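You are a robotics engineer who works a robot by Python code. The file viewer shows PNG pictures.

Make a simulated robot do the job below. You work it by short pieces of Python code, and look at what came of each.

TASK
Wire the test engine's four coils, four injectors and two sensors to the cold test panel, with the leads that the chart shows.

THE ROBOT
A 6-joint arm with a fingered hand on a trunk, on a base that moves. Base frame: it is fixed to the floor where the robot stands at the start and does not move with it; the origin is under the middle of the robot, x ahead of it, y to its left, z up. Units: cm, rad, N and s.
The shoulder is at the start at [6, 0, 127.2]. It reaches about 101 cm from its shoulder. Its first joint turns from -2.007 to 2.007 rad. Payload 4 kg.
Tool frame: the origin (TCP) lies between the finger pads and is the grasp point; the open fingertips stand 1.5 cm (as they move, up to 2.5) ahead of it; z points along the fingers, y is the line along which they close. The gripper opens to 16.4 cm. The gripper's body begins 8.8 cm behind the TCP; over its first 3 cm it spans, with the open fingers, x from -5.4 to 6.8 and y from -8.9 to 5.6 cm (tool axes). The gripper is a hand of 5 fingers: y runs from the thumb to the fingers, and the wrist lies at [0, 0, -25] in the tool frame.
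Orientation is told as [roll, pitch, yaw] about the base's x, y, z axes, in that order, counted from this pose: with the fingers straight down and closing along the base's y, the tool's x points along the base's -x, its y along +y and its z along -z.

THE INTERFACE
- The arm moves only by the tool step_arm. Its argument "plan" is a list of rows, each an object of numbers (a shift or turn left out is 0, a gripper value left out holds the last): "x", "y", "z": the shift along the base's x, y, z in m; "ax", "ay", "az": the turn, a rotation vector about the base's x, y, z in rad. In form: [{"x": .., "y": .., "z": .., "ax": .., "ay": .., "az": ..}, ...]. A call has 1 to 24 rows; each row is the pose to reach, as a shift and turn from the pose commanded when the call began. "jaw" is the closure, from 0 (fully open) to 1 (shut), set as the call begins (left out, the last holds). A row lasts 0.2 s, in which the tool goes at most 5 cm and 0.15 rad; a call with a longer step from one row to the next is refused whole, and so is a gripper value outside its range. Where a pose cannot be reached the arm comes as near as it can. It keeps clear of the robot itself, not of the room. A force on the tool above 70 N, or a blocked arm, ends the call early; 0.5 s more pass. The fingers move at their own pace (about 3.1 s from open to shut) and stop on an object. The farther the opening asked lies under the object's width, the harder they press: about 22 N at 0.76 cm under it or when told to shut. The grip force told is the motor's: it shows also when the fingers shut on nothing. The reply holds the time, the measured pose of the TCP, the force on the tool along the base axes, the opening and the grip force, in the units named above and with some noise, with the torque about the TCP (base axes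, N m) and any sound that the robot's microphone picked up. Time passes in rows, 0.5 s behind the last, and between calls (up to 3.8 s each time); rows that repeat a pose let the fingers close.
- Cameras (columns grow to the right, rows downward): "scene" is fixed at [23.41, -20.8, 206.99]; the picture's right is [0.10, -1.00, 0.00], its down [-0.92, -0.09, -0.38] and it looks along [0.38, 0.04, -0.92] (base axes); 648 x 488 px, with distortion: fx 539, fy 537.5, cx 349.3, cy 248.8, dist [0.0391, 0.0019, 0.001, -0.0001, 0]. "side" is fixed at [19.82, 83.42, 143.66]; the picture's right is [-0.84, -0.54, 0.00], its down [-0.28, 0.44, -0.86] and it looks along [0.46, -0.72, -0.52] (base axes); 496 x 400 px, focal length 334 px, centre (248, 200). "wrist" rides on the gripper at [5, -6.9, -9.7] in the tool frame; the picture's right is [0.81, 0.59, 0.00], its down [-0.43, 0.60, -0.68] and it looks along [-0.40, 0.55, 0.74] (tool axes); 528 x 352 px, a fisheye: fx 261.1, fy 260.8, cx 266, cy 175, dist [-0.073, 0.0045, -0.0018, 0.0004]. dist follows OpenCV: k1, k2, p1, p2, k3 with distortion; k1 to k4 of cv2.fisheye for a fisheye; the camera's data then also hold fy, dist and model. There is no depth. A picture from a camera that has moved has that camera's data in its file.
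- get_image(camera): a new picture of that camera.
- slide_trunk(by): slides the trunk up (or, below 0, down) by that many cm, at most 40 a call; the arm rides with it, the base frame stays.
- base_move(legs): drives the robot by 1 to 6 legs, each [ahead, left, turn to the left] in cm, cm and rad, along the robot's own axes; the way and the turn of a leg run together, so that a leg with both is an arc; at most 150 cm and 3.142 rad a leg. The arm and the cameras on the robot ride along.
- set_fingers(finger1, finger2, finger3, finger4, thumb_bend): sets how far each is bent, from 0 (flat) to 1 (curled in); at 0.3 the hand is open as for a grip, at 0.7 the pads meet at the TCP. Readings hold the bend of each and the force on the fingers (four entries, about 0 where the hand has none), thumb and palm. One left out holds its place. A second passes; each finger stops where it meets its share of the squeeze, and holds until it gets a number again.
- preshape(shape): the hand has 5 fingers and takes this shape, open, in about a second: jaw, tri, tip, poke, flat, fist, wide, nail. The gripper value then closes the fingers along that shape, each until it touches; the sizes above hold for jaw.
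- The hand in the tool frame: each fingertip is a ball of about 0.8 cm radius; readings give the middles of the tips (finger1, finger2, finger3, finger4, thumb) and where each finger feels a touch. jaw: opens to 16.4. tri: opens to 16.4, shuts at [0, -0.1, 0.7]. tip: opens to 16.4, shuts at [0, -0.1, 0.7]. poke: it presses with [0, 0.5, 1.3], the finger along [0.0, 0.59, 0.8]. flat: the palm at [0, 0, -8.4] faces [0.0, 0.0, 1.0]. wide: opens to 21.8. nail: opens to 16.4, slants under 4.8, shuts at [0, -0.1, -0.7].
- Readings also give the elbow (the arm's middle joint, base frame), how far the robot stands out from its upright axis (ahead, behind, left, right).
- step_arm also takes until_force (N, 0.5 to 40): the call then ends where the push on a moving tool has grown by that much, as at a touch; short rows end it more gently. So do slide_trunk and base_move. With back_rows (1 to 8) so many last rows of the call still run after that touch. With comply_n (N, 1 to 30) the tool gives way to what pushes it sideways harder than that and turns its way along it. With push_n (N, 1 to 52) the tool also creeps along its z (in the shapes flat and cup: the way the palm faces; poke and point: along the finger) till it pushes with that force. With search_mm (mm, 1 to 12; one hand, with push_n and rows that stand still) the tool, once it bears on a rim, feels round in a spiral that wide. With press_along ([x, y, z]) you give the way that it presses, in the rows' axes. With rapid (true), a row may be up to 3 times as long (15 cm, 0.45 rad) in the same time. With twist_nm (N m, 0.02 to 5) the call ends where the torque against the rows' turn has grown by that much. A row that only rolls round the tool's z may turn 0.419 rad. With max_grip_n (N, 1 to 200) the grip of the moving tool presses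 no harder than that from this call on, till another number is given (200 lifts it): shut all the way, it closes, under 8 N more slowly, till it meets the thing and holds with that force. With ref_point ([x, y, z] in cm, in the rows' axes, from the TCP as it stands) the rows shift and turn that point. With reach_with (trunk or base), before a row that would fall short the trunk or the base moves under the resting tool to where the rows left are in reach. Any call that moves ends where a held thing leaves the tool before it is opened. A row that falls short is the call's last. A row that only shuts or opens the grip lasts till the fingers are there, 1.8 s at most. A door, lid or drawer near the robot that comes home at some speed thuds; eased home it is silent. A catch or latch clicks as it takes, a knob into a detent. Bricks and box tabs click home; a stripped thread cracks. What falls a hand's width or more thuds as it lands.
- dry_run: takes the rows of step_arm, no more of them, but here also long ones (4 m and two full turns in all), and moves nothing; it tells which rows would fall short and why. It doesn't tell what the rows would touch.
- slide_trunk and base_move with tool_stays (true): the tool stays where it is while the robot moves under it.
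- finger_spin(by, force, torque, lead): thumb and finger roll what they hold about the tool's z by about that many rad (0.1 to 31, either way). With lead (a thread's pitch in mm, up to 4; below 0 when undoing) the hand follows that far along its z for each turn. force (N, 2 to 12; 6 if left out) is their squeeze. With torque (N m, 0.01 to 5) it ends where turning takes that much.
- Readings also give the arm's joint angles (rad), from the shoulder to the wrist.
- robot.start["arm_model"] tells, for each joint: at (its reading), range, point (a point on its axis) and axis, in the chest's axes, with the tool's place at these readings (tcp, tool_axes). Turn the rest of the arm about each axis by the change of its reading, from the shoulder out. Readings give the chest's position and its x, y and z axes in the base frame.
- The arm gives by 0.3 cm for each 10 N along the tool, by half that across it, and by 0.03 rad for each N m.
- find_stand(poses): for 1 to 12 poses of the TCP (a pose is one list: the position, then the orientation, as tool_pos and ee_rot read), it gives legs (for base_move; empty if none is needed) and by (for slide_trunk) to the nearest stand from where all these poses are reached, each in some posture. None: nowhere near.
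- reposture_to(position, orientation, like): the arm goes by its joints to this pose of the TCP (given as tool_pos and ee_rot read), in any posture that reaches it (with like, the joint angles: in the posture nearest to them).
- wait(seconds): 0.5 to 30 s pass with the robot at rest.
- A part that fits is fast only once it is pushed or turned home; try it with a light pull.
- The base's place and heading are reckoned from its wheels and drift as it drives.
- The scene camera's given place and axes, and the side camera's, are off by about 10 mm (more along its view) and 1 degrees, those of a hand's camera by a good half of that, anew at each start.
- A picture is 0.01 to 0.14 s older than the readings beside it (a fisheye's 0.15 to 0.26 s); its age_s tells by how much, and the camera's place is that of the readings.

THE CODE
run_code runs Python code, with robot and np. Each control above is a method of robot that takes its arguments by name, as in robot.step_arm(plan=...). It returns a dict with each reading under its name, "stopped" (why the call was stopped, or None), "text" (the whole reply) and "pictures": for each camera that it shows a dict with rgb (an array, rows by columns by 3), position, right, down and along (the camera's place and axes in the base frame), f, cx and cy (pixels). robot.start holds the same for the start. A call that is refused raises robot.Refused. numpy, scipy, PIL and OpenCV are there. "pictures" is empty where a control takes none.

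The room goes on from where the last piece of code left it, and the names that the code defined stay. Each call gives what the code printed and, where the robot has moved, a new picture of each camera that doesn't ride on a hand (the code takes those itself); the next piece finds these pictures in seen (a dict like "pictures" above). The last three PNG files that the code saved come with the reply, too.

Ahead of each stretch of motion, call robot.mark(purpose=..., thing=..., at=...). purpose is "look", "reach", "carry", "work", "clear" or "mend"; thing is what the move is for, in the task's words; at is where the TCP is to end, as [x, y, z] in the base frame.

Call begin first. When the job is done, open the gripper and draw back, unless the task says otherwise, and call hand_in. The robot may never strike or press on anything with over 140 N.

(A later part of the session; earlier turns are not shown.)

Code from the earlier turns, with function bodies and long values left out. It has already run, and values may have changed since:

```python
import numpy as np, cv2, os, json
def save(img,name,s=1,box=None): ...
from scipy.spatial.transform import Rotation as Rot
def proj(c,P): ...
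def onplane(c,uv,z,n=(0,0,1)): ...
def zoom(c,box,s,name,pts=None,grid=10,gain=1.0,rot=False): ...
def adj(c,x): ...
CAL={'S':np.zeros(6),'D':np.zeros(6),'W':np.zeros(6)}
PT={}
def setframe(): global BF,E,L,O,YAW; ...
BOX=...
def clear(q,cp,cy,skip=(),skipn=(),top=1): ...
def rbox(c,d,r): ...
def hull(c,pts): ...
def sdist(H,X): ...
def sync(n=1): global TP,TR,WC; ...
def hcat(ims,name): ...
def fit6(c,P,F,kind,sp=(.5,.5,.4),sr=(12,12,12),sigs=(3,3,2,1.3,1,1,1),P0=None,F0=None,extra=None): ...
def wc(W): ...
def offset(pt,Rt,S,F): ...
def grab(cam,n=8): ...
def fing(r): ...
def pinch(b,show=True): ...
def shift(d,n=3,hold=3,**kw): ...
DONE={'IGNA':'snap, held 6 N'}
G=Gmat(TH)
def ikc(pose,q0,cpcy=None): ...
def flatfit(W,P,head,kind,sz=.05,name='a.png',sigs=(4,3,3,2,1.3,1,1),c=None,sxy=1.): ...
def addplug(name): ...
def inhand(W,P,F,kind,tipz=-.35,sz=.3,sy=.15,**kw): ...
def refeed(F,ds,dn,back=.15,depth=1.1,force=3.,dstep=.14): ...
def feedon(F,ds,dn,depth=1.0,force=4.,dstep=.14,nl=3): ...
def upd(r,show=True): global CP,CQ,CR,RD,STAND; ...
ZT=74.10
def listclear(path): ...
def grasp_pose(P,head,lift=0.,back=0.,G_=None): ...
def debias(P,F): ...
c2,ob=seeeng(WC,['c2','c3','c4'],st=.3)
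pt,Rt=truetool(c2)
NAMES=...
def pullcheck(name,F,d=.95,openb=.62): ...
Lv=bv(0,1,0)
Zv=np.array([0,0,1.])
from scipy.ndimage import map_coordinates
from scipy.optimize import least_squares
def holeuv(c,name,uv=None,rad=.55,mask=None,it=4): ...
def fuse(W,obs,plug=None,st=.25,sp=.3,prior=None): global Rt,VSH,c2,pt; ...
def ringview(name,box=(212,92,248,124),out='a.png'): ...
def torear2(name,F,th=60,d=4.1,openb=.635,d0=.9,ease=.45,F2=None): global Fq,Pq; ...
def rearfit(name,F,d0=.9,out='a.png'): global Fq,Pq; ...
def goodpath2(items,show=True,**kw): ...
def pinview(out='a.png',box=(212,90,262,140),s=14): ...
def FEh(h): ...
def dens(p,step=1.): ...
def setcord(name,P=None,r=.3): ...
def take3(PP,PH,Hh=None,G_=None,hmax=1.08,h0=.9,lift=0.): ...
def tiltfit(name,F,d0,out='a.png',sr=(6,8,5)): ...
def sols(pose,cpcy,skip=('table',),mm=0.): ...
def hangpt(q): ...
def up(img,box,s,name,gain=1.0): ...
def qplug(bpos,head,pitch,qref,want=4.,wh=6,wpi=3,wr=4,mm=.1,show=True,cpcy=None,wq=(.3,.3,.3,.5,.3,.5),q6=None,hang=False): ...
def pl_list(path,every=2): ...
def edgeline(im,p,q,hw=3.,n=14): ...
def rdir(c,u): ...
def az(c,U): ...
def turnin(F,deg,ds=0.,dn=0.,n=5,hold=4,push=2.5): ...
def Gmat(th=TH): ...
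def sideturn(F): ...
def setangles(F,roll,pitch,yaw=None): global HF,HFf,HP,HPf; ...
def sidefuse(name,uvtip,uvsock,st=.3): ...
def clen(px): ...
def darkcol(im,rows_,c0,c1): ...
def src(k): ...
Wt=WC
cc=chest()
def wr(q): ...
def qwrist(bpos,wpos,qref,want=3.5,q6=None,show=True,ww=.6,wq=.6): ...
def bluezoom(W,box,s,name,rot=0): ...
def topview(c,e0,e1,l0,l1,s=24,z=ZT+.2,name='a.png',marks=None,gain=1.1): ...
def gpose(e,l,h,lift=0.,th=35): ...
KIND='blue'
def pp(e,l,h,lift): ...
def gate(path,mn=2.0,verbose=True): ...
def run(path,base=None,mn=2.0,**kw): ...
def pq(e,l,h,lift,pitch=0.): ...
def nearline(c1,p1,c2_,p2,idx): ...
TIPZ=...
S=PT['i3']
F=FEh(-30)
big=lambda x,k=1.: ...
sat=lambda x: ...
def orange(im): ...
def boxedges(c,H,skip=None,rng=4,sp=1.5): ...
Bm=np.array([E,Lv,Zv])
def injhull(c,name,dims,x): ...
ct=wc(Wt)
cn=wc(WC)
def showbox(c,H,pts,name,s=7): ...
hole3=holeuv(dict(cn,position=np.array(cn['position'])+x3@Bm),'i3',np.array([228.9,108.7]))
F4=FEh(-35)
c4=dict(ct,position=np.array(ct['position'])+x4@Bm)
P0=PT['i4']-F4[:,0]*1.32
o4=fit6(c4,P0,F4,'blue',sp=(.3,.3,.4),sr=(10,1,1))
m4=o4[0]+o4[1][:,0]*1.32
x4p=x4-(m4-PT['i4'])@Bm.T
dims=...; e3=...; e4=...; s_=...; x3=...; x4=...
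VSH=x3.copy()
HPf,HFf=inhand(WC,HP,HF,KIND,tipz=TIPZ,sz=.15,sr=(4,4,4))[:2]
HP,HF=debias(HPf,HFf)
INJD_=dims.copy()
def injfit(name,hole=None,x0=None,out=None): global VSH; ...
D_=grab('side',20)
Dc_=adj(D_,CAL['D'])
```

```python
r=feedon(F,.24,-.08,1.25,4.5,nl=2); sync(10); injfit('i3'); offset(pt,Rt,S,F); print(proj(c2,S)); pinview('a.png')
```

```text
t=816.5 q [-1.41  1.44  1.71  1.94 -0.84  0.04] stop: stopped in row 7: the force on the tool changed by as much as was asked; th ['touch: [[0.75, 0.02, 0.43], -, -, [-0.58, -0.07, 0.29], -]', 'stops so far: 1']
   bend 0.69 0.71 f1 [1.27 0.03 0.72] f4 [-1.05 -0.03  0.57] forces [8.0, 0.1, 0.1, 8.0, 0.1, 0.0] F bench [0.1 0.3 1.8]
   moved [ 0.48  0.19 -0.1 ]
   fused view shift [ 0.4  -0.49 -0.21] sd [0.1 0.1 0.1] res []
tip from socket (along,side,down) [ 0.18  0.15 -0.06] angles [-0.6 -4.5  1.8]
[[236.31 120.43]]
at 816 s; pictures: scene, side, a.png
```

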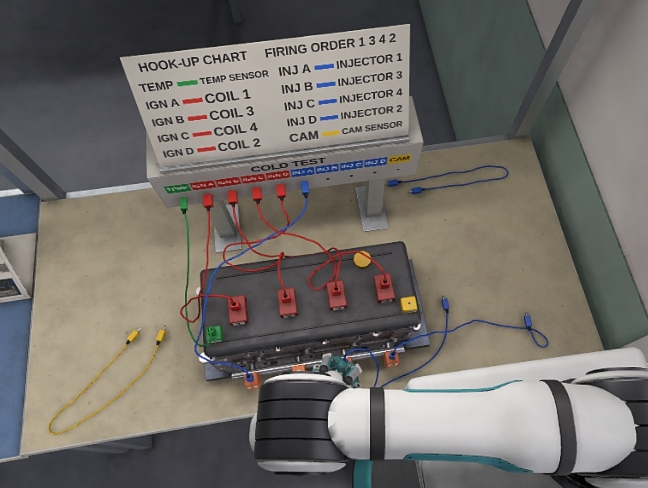

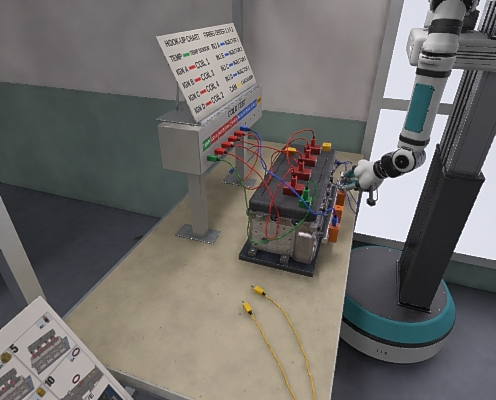

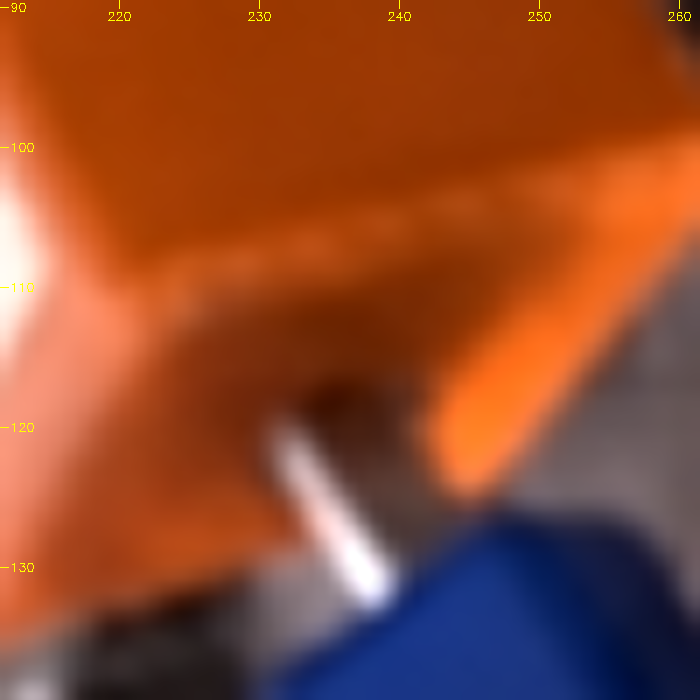

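```python
sync(24); ringview('i3',box=(220,106,252,136),out='a.png')
th=np.linspace(0,2*np.pi,9)[:-1]; print(proj(c2,np.array([S+.36*(np.cos(t)*F[:,1]+np.sin(t)*F[:,2]) for t in th])).round(1))
print('per cm side',(proj(c2,S+F[:,1]*.1)-proj(c2,S))*10,'down',(proj(c2,S+F[:,2]*.1)-proj(c2,S))*10,'along',(proj(c2,S+F[:,0]*.1)-proj(c2,S))*10)
```

```text
[[241.1 116.9]
 [242.  118.2]
 [239.7 120.7]
 [235.4 123. ]
 [231.7 123.9]
 [230.5 122.8]
 [232.8 120.2]
 [237.2 117.7]]
per cm side [[13.1  -9.77]] down [[9.45 0.74]] along [[ -7.78 -14.77]]
at 816 s; pictures: a.png
```

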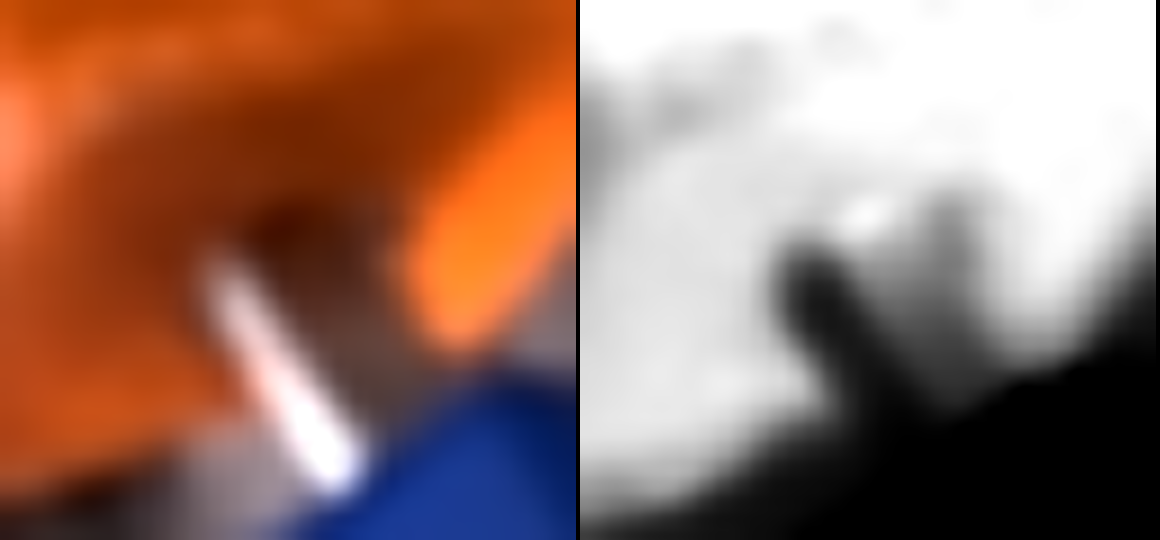

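```python
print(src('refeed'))
robot.mark(purpose='mend',thing='blue plug: off the rim and into injector 3',at=(TP+F[:,0]*.4).round(1).tolist())
r=refeed(F,-.15,.3,back=.22,depth=1.0,force=4.5); sync(12); injfit('i3'); offset(pt,Rt,S,F); print(proj(c2,S)); pinview('a.png')
```

```text
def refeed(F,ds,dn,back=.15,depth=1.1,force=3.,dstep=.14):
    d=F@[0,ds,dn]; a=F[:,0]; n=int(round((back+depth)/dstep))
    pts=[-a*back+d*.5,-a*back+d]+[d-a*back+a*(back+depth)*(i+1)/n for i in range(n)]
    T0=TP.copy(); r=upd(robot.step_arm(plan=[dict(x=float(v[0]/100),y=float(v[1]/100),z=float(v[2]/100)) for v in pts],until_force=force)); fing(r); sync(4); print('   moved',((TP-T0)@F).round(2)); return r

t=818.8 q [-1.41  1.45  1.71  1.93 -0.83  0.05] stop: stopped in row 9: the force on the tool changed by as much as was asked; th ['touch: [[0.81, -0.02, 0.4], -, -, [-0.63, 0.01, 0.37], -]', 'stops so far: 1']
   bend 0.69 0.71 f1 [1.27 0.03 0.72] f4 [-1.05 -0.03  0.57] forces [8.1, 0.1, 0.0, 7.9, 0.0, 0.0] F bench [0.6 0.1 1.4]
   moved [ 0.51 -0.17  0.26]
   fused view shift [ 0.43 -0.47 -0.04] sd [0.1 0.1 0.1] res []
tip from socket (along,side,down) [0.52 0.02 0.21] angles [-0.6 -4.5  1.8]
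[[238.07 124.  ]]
at 819 s; pictures: scene, side, a.png
```

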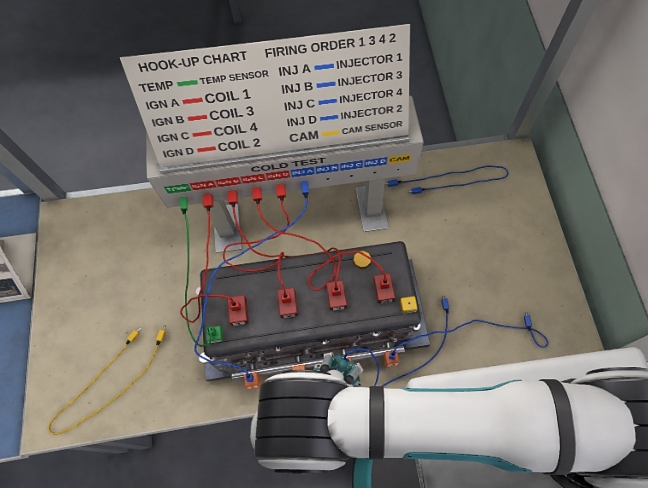

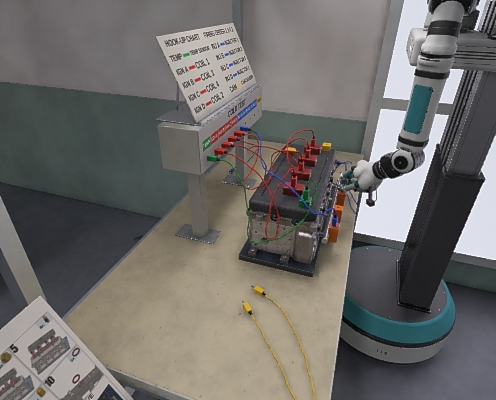

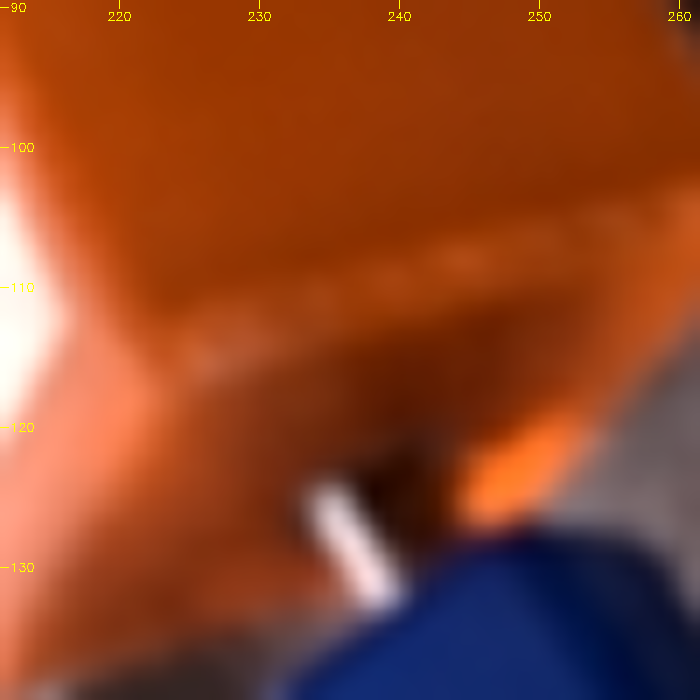

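```python
x,back,tipc=tiltfit('i3',F,.33,'a.png')
r=torear2('i3',F,th=60,d=4.05,openb=.645,d0=.3,ease=0)
injfit('i3',out='b.png'); x,back,tipc=tiltfit('i3',F,.3,'a.png'); v=rearfit('i3',F,.3,'c.png')
```

```text
depth 0.30 off [0.02 0.  ] angles [ 1.4  0.3 -0.8] sd [0.03 0.02 0.03 1.72 2.1  1.39] cost 38 back [-3.25  0.07  0.02] tips mid [-2.13  0.1   0.06]
t=820.1 q [-1.41  1.45  1.71  1.93 -0.83  0.05] stop:  ['stops so far: 1']
   bend 0.64 0.64 f1 [ 1.95 -0.64  0.97] f4 [-2.   -0.66  1.08] forces [0.0, 0.0, 0.1, 0.1, 0.0, 0.0] F bench [0.2 0.1 0.2]
   fused view shift [ 0.43 -0.47 -0.04] sd [0.1 0.1 0.1] res []
rows 3 margin 0.60 dq 0.11 q end [-1.25  1.24  1.95  1.68 -0.52  0.1 ] min clear [(2.0, 'i3', 'f4tip', 0), (2.5, 'engine', 'f2pip', 2)] end (2.5, 'engine', 'f2pip', 2)
   gate (5.3, (7.3, 'engine', 'kn'), 2)
t=821.2 q [-1.25  1.23  1.96  1.68 -0.52  0.1 ] stop:  ['stops so far: 1']
   err [ 0.06 -0.06  0.04] [-0.12 -0.13 -0.05] bench [-36.87  -5.4   90.59]
   bend 0.64 0.64 f1 [ 2.01 -0.5   0.87] f4 [-2.   -0.66  1.08] forces [0.0, 0.1, 0.0, 0.0, 0.0, 0.0] F bench [-0.6  0.6 -0.1]
   fused view shift [ 0.29 -0.52 -0.18] sd [0.1 0.1 0.1] res []
   depth 0.32 off [0.   0.03] angles [ 6.5 -0.9 -3.9] sd [0.03 0.01 0.02 1.16 0.67 0.29] cost 27 back [-3.22  0.23 -0.  ] tips mid [-3.86 -0.15 -0.23]
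   fused view shift [ 0.29 -0.52 -0.18] sd [0.1 0.1 0.1] res []
   plug from nominal [0.12 0.08 0.14] angles [6.28, -0.69, -3.87] cost 28 closed tips from the plug's back [-0.88 -0.32 -0.12]
at 821 s; pictures: scene, side, b.png, a.png, c.png
```

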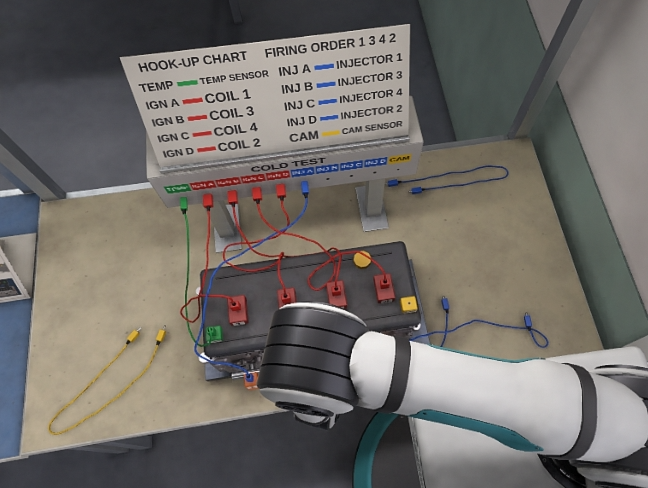

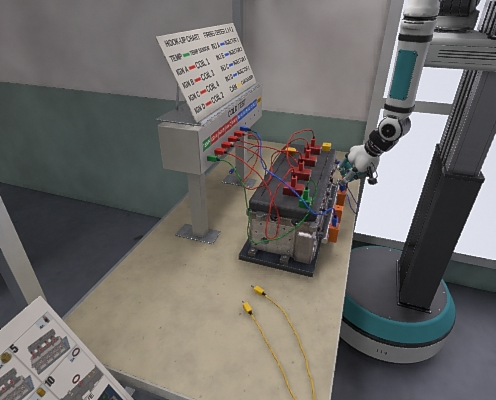

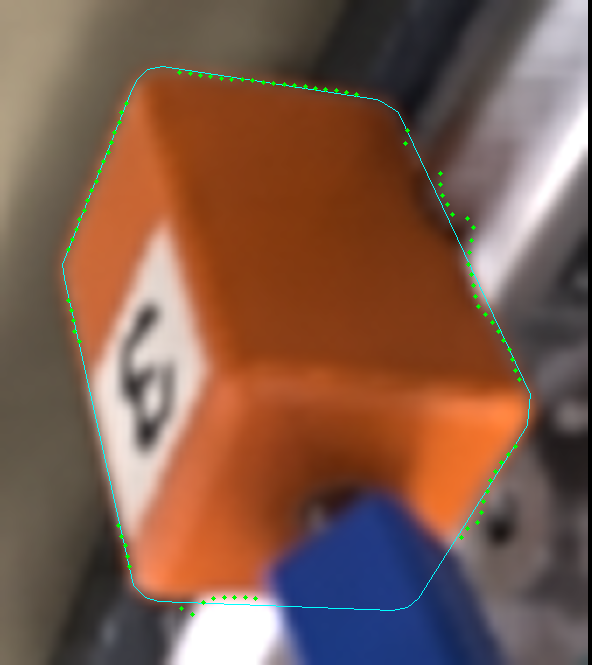

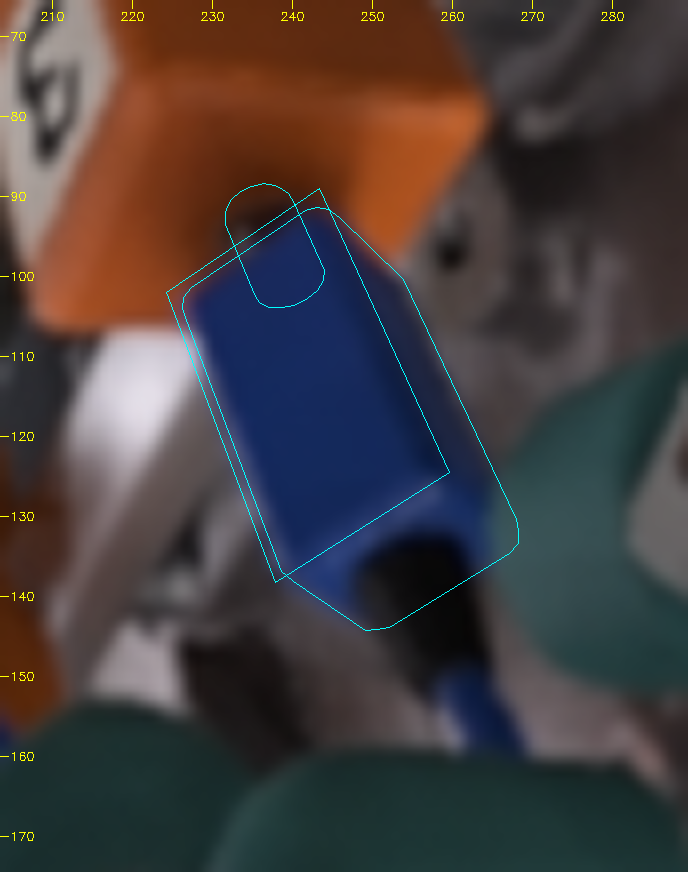

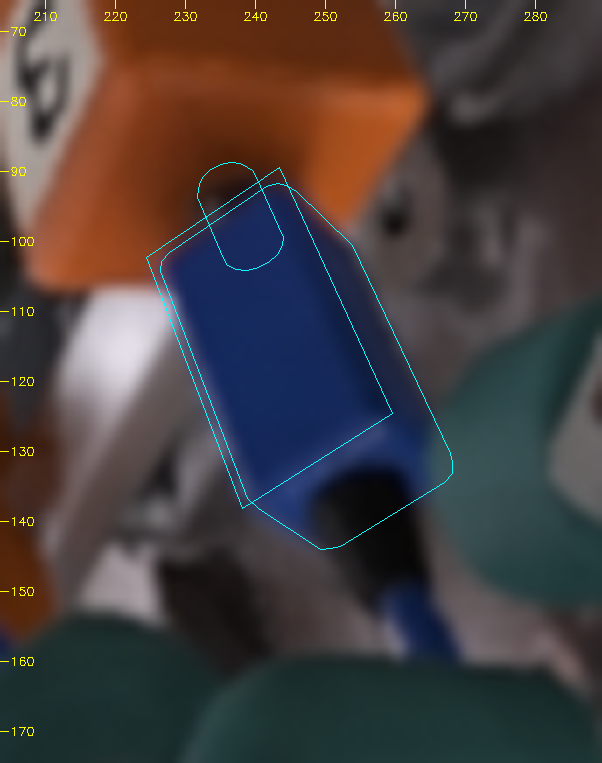

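```python
def home2(name,F,n=19,b=.705,ds=0.,dn=-.25,rows_=10):
    robot.mark(purpose='work',thing='plug in %s: press home'%NAMES[name],at=(TP+F[:,0]).round(1).tolist())
    pinch(b); d=F@[0,ds,dn]; w=np.clip((np.arange(rows_)-1)/5,0,1); T0=TP.copy()
    r=upd(robot.step_arm(plan=[dict(x=float(d[0]*u/100),y=float(d[1]*u/100),z=float(d[2]*u/100)) for u in w],push_n=float(n),press_along=[float(v) for v in F[:,0]])); fing(r); sync(6)
    print('   moved',((TP-T0)@F).round(2),'end force',(np.array(RD['wrist_force'])@F).round(1))
    if 'snap' in r['text'] or 'click' in r['text']: DONE[name]='snap'; addplug(name)
    return name in DONE
ok=home2('i3',F,ds=.08,dn=-.2); print(ok); pinview('a.png',box=(205,75,275,160),s=9)
```

```text
t=822.5 q [-1.25  1.23  1.96  1.68 -0.52  0.1 ] stop:  ['stops so far: 1']
   bend 0.7 0.7 f1 [ 0.65 -0.14  0.86] f4 [-0.66 -0.22  0.98] forces [0.0, 0.0, 0.0, 0.0, 0.0, 0.1] F bench [-0.1  0.3  0.5]
t=825.0 q [-1.27  1.27  1.92  1.7  -0.53  0.1 ] stop:  ['touch: [[0.59, -0.18, 1.39], -, -, [-0.32, -0.09, 1.39], -]', 'heard: snap', 'stops so far: 1']
   bend 0.7 0.71 f1 [0.88 0.12 0.95] f4 [-0.74  0.09  0.88] forces [10.5, 0.1, 0.0, 15.0, 0.0, 0.1] F bench [-3.1  0.2 14.2]
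   moved [ 1.19  0.07 -0.59] end force [-21.9  -2.2  -2.5]
True
at 825 s; pictures: scene, side, a.png
```

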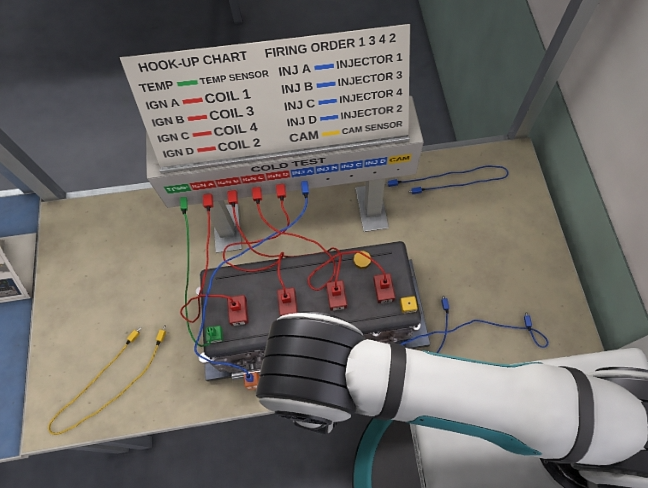

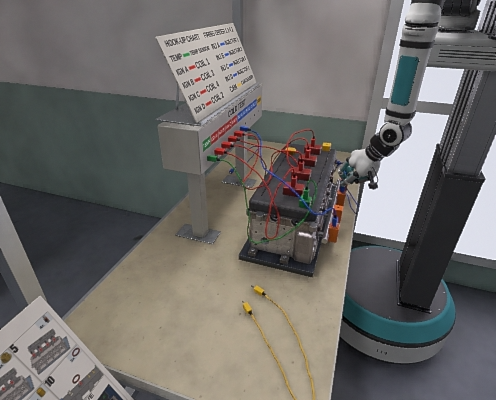

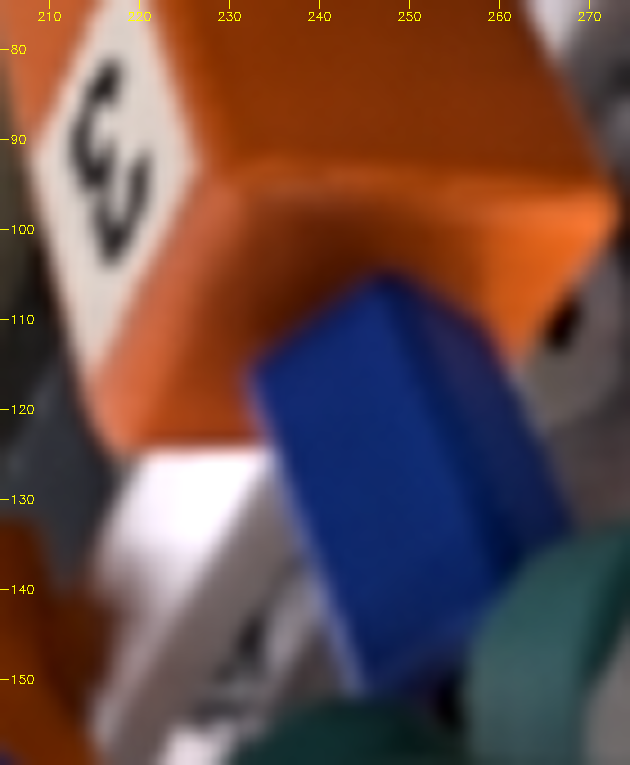

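```python
Wp=pullcheck('i3',F,d=1.1,openb=.625)
S_=grab('scene',8); Sc_=adj(S_,CAL['S'])
P3,H3=flatfit(None,onplane(Sc_,(527.5,320.5),ZT+.65),YAW+10,'blue',c=Sc_,name='a.png')
P2,H2=flatfit(None,onplane(Sc_,(444.7,303),ZT+.65),YAW+10,'blue',c=Sc_,name='b.png')
for nm,P_,H_ in (('b3b',P3,H3),('b2a',P2,H2)):
  for th in (35,25):
    for dh in (-10,0,10):
        ss=sols(grasp_pose(P_,H_+dh,G_=Gmat(np.radians(th))),cc,('table',),-.05)
        print(nm,th,dh,' | '.join('%.2f %s %s'%(m,q.round(2),clear(q,*cc,skip=['table']+[k for k in BOX if k.startswith('blue4')])) for m,q,cl in ss))
```

```text
t=826.5 q [-1.26  1.25  1.94  1.69 -0.52  0.1 ] stop: stopped in row 5: the held thing left the tool; the commanded pose is now t ['touch: [[0.21, 0.03, 0.99], -, -, [-0.28, 0.0, 1.04], -]', 'stops so far: 1']
   bend 0.69 0.71 f1 [ 0.89 -0.25  0.94] f4 [-0.66 -0.01  0.87] forces [0.4, 0.0, 0.0, 2.1, 0.1, 0.1] F bench [-1.5 -0.3 -0.4]
   bench [-37.18  -5.15  89.92]
   pull 0.4 N
t=827.8 q [-1.26  1.26  1.93  1.69 -0.52  0.1 ] stop:  ['stops so far: 1']
   bend 0.62 0.62 f1 [ 2.3  -0.78  1.  ] f4 [-2.25 -0.72  1.05] forces [0.0, 0.0, 0.0, 0.0, 0.0, 0.0] F bench [-0.2 -0.2  0. ]
flat: bench [-30.82 -52.67  74.75] head 8.1 (bench -5.6) moved [ -0.21   0.08  -0.   -15.62] sd [0.06 0.04 0.05 1.61] cost 57
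flat: bench [-23.26 -33.42  74.75] head 14.2 (bench 0.5) moved [-0.21 -0.04  0.   -9.49] sd [0.05 0.04 0.05 1.42] cost 35
b3b 35 -10 0.09 [ 0.81  1.77  1.81  2.78  1.   -0.26] (5.5, 'wall', 'fore') | 0.12 [ 0.81  1.77  1.81 -0.36 -1.    2.88] (5.5, 'wall', 'fore')
b3b 35 0 0.28 [ 0.91  1.75  1.78  2.58  0.92 -0.36] (3.2, 'wall', 'fore') | 0.22 [ 0.91  1.75  1.78 -0.56 -0.92  2.78] (3.2, 'wall', 'fore')
b3b 35 10 0.48 [ 0.98  1.73  1.75  2.39  0.82 -0.41] (1.7, 'wall', 'fore') | 0.27 [ 0.98  1.73  1.75 -0.75 -0.82  2.73] (1.7, 'wall', 'fore')
b3b 25 -10 -0.01 [ 0.73  1.67  1.83  2.87  0.78 -0.23] (7.0, 'wall', 'fore') | 0.09 [ 0.73  1.67  1.83 -0.27 -0.78  2.91] (7.0, 'wall', 'fore')
b3b 25 0 0.15 [ 0.8   1.67  1.81  2.71  0.73 -0.33] (5.2, 'wall', 'fore') | 0.19 [ 0.8   1.67  1.81 -0.43 -0.73  2.81] (5.2, 'wall', 'fore')
b3b 25 10 0.31 [ 0.85  1.66  1.79  2.55  0.66 -0.4 ] (3.9, 'wall', 'fore') | 0.26 [ 0.85  1.66  1.79 -0.59 -0.66  2.74] (3.9, 'wall', 'fore')
b2a 35 -10 -0.00 [-0.14  1.76  1.8   0.19 -1.01 -3.01] (1.7, 'ebase', 'f3pip')
b2a 35 0 
b2a 35 10 0.01 [ 0.12  1.76  1.8  -0.21 -1.01  3.  ] (2.4, 'ebase', 'f4dip')
b2a 25 -10 -0.02 [-0.09  1.67  1.81  0.15 -0.77 -3.02] (2.0, 'ebase', 'f3pip')
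b2a 25 0 
b2a 25 10 -0.01 [ 0.07  1.67  1.81 -0.16 -0.77  3.02] (2.4, 'ebase', 'f4dip')
at 828 s; pictures: scene, side, a.png, b.png
```

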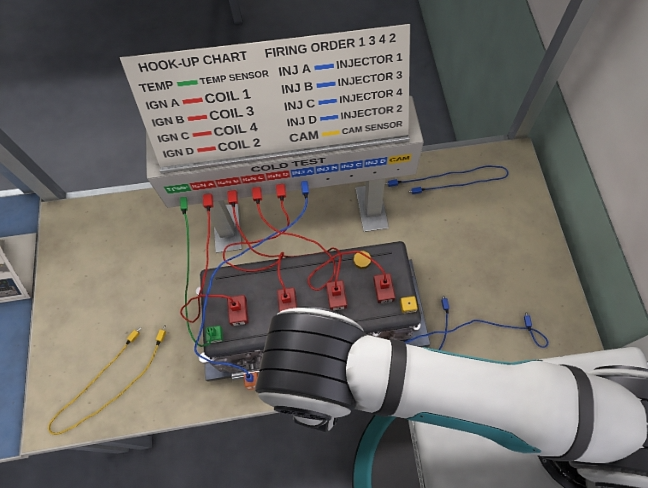

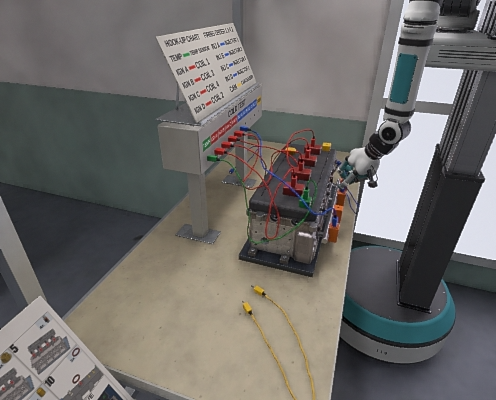

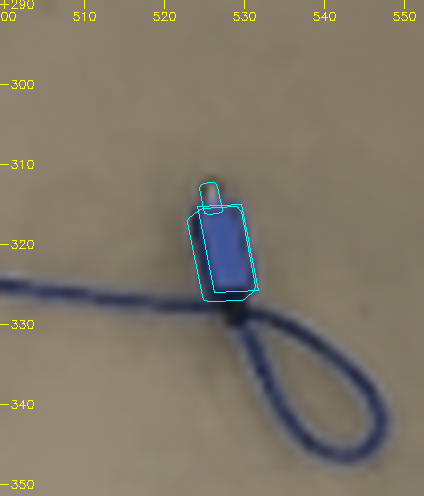

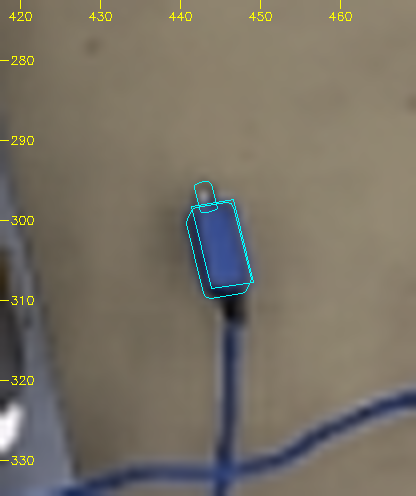

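```python
setcord('blue3',dens(np.array([[-36.3,-5.9,90],[-35.5,-7,93],[-35,-10,93],[-37,-12,89],[-40,-12,82],[-42,-11,76]]),1.5),.5)
PP,PH=P3,H3; Hh=PH-4
qG=ikc(grasp_pose(PP,Hh,4,1),[.88,1.65,1.9,-.5,-.9,2.8]); print(qG,clear(qG,*cc,top=2))
q1=ikc((TP-F[:,2]*2.5+Zv*3,TR),CQ)
q2=qwrist([-40.5,-9,99.5],[-46,3,120],[-1.15,1.0,2.1,1.8,-.45,.25],q6=-.3,want=3,wq=2.5)
q3=qwrist([-39,-26,98.5],[-39.5,-15,120],[-.75,1.02,2.33,1.6,-.4,.7],q6=-.3,wq=1.5)
q4=qwrist([-35,-42,92],[-37,-38,116],[.15,1.15,2.3,.3,-.5,1.9],q6=-.3,wq=1.)
path=goodpath2([q1,q2,q3,q4,qG])
if path: listclear(path); gate(path,3)
```

```text
[ 0.9   1.66  1.94 -0.49 -0.99  2.78] [(2.7, 'wall', 'fore'), (4.2, 'table', 'f4tip')]
   via [-40.2  -9.   99.3] wrist [-46.6   2.7 120.5] [-1.24  1.01  2.07  2.37 -0.6   0.25] (4.5, 'blue3~2', 'f1tip')
   via [-38.9 -26.1  98.3] wrist [-39.7 -14.7 120.6] [-0.76  0.99  2.35  1.85 -0.37  0.7 ] (6.0, 'engine', 'f1tip')
   via [-35.  -42.   91.8] wrist [-37.  -37.8 116.4] [ 0.18  1.16  2.35  0.31 -0.5   1.9 ] (10.2, 'blue4~13', 'f4tip')
rows 27 margin 0.22 dq 0.30 q end [ 0.9   1.66  1.94 -0.49 -0.99  2.78] min clear [(1.6, 'Pi3', 'f4tip', 0), (2.3, 'Pi3', 'f1tip', 1)] end (2.6, 'wall', 'fore', 26)
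   way [[-38, -4, 91], [-40, -5, 96], [-40, -8, 99], [-39, -18, 99], [-37, -29, 98], [-33, -38, 94], [-36, -43, 91], [-36, -46, 87], [-34, -50, 82]] min|j6| 0.373 dry True
0 [-38.  -4.  91.] [-1.3   1.22  1.96  1.75 -0.52  0.05] [(1.6, 'Pi3', 'f4tip'), (1.6, 'blue3~1', 'f3dip')]
2 [-40.  -5.  95.] [-1.32  1.11  2.01  2.   -0.54  0.05] [(2.7, 'Pi3', 'f1tip'), (2.8, 'blue3~0', 'f1tip')]
4 [-40.  -6.  97.] [-1.3   1.06  2.03  2.19 -0.57  0.1 ] [(3.1, 'blue3~1', 'f1tip'), (3.3, 'blue3~2', 'f1tip')]
6 [-40.  -8.  99.] [-1.26  1.02  2.05  2.34 -0.6   0.19] [(4.1, 'blue3~2', 'f1tip'), (4.2, 'blue3~1', 'f1tip')]
8 [-40. -14.  99.] [-1.14  1.    2.15  2.29 -0.55  0.35] [(4.6, 'blue3~4', 'f1tip'), (5.1, 'blue3~3', 'f1tip')]
10 [-40. -22.  98.] [-0.94  1.    2.29  2.07 -0.42  0.53] [(5.1, 'blue4~2', 'f1tip'), (5.5, 'blue4~3', 'f1tip')]
12 [-37. -29.  98.] [-0.63  1.    2.35  1.66 -0.38  0.85] [(3.8, 'arcs', 'cam'), (4.4, 'Pc4', 'cam')]
14 [-33. -35.  96.] [-0.29  1.05  2.35  1.09 -0.41  1.28] [(7.7, 'arcs', 'cam'), (8.0, 'cam', 'cam')]
16 [-34. -40.  93.] [ 0.04  1.12  2.35  0.52 -0.46  1.72] [(9.9, 'blue4~12', 'f4tip'), (9.9, 'blue4~13', 'f4tip')]
18 [-36. -43.  91.] [ 0.29  1.2   2.34  0.18 -0.53  2.03] [(10.2, 'blue4~14', 'f4tip'), (10.4, 'blue4~13', 'f4tip')]
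20 [-36. -45.  88.] [ 0.49  1.3   2.28 -0.09 -0.62  2.29] [(9.7, 'blue4~15', 'f4tip'), (9.7, 'blue4~16', 'f4tip')]
22 [-35. -47.  85.] [ 0.67  1.41  2.18 -0.31 -0.73  2.51] [(7.8, 'wall', 'fore'), (8.7, 'blue4~18', 'f4tip')]
24 [-34. -50.  82.] [ 0.82  1.55  2.05 -0.45 -0.87  2.68] [(4.1, 'wall', 'fore'), (6.5, 'table', 'f4tip')]
26 [-33. -52.  79.] [ 0.9   1.66  1.94 -0.49 -0.99  2.78] [(2.6, 'wall', 'fore'), (4.2, 'table', 'f4tip')]
   gate (-0.4, (2.6, 'wall', 'fore'), 26)
at 828 s; pictures: scene, side
```

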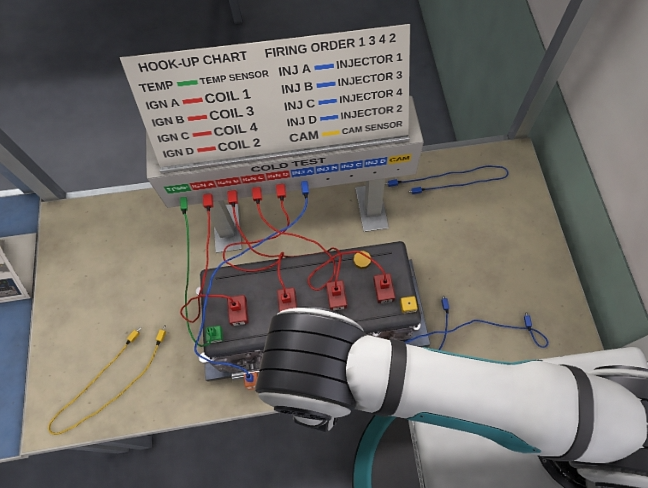

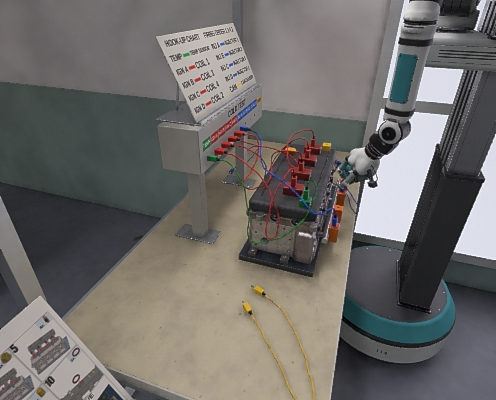

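```python
Hh=PH-6; qG=ikc(grasp_pose(PP,Hh,4,0),qG); print(qG,clear(qG,*cc,top=2))
q3=qwrist([-40,-27,98],[-40.5,-16,119.5],[-.72,1.02,2.33,1.5,-.4,.75],q6=-.3,wq=1.5)
q3b=qwrist([-37,-37,94.5],[-37,-29,118],[-.2,1.1,2.35,.85,-.42,1.4],q6=-.3,wq=1.5)
path=goodpath2([q1,q2,q3,q3b,qG])
if path and gate(path,3):
    robot.mark(purpose='reach',thing="free plug of injector 4's blue lead",at=path[-1][0].round(1).tolist())
    r=run(path,mn=3); sync(10); save(WC['rgb'],'a.png',2); PP,PH=flatfit(WC,PP,PH,'blue',name='b.png')
```

```text
[ 0.85  1.66  1.93 -0.43 -0.99  2.82] [(3.9, 'wall', 'fore'), (4.2, 'table', 'f4tip')]
   via [-39.9 -27.1  97.8] wrist [-40.7 -15.8 120.1] [-0.76  1.02  2.37  1.74 -0.36  0.75] (6.5, 'engine', 'f1dip')
   via [-37.  -37.   94.5] wrist [-37.  -28.8 118.1] [-0.21  1.1   2.39  0.88 -0.42  1.4 ] (8.0, 'cam', 'cam')
rows 28 margin 0.18 dq 0.29 q end [ 0.85  1.66  1.93 -0.43 -0.99  2.82] min clear [(1.5, 'blue3~1', 'f3dip', 0), (2.3, 'Pi3', 'f1tip', 1)] end (3.7, 'wall', 'fore', 27)
   way [[-38, -4, 91], [-40, -5, 96], [-40, -7, 99], [-40, -17, 98], [-39, -29, 97], [-37, -38, 94], [-38, -42, 90], [-37, -45, 87], [-35, -48, 83], [-32, -52, 79]] min|j6| 0.363 dry True
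   gate (0.7, (3.7, 'wall', 'fore'), 27)
   gate (0.7, (3.7, 'wall', 'fore'), 27)
t=831.6 q [-0.52  1.04  2.38  1.38 -0.37  1.01] stop:  ['stops so far: 1']
t=835.5 q [ 0.85  1.66  1.94 -0.43 -1.01  2.82] stop:  ['stops so far: 1']
   err [-0.09  0.07  0.05] [-0.03 -0.02  0.1 ] bench [-32.1  -52.33  79.53]
flat: bench [-31.18 -52.57  74.75] head 8.4 (bench -5.3) moved [-0.38  0.   -0.    0.35] sd [0.02 0.02 0.05 0.57] cost 38
at 836 s; pictures: scene, side, a.png, b.png
```

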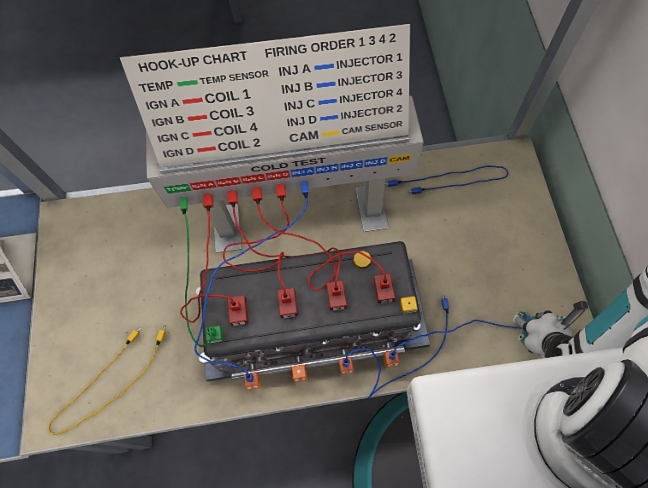

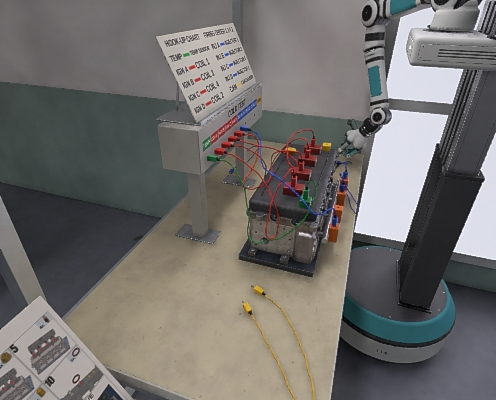

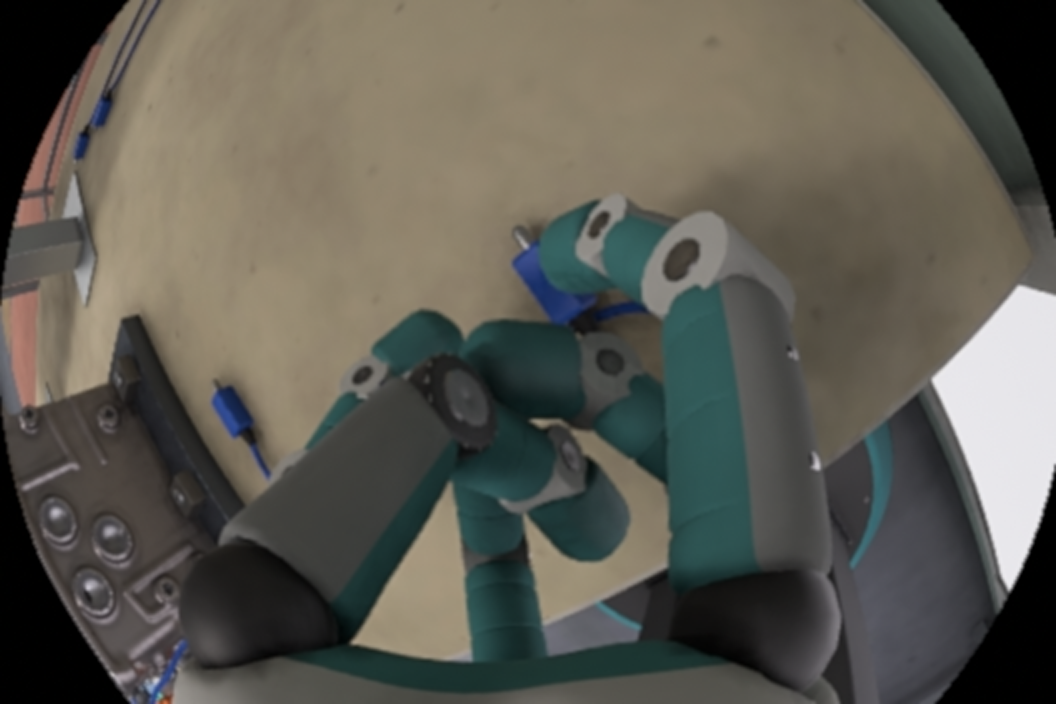

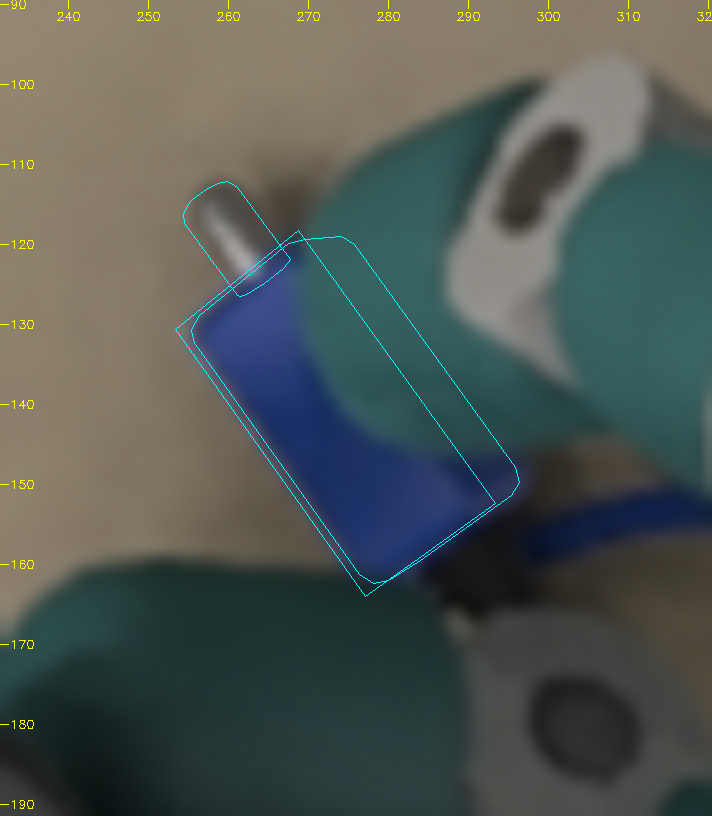

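```python
robot.mark(purpose='reach',thing="free plug of injector 4's blue lead",at=grasp_pose(PP,PH)[0].round(1).tolist())
PP,PH=take3(PP,PH,PH-4); print(HP,np.degrees(Rot.from_matrix(G.T@HF).as_rotvec()).round(1),clear(CQ,*cc,top=3))
```

```text
gate (1.0, (3.0, 'wall', 'fore'), 1)
t=837.0 q [ 0.88  1.76  1.81 -0.48 -0.96  2.81] stop:  ['stops so far: 1']
   err [ 0.22 -0.18 -0.1 ] [ 0.14  0.09 -0.21] bench [-32.24 -52.6   75.38]
   bend 0.62 0.62 f1 [ 2.31 -0.86  0.94] f4 [-2.25 -0.72  1.05] forces [0.1, 0.1, 0.1, 0.0, 0.0, 0.1] F bench [-0.5  0.1 -1. ]
flat: bench [-31.13 -52.83  74.73] head 7.6 (bench -6.1) moved [ 0.11 -0.23 -0.02 -0.78] sd [0.01 0.02 0.05 0.44] cost 23
   tips in plug frame [[-0.02, 2.27, -0.37], [0.2, -2.29, -0.21]] over bench [1.   0.84]
t=838.0 q [ 0.88  1.76  1.81 -0.48 -0.96  2.81] stop:  ['touch: [[0.78, -0.08, 0.49], -, -, [-0.6, -0.32, 0.42], -]', 'stops so far: 1']
   bend 0.68 0.7 f1 [ 1.45 -0.36  0.8 ] f4 [-1.08 -0.22  0.64] forces [5.5, 0.0, 0.1, 5.8, 0.0, 0.0] F bench [ 0.1 -0.1  0.1]
t=838.9 q [ 0.88  1.76  1.81 -0.48 -0.96  2.81] stop:  ['touch: [[0.9, -0.11, 0.39], -, -, [-0.55, -0.17, 0.41], -]', 'stops so far: 1']
   bend 0.68 0.7 f1 [ 1.4  -0.28  0.82] f4 [-1.08 -0.22  0.64] forces [7.7, 0.1, 0.0, 7.8, 0.0, 0.1] F bench [ 0.3 -0.1  0.7]
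   tips over bench [0.81 0.92] TIPZ -0.21
in hand: shift [-0.11  0.11  0.13] roll,pitch,yaw [-4.5 -0.  -4.9] sd [0.02, 0.04, 0.07, 1.42, 1.24, 0.97] cost 27 co [-0.61, 0.0] tips [[-0.24, 1.28, -0.08], [-0.18, -1.18, -0.38]]
[ 0.11 -0.28  1.04] [-4.5 -0.  -4.9] [(0.3, 'table', 'f1tip'), (4.0, 'wall', 'fore'), (8.5, 'chest', 'fore')]
at 839 s; pictures: scene, side, a.png
```

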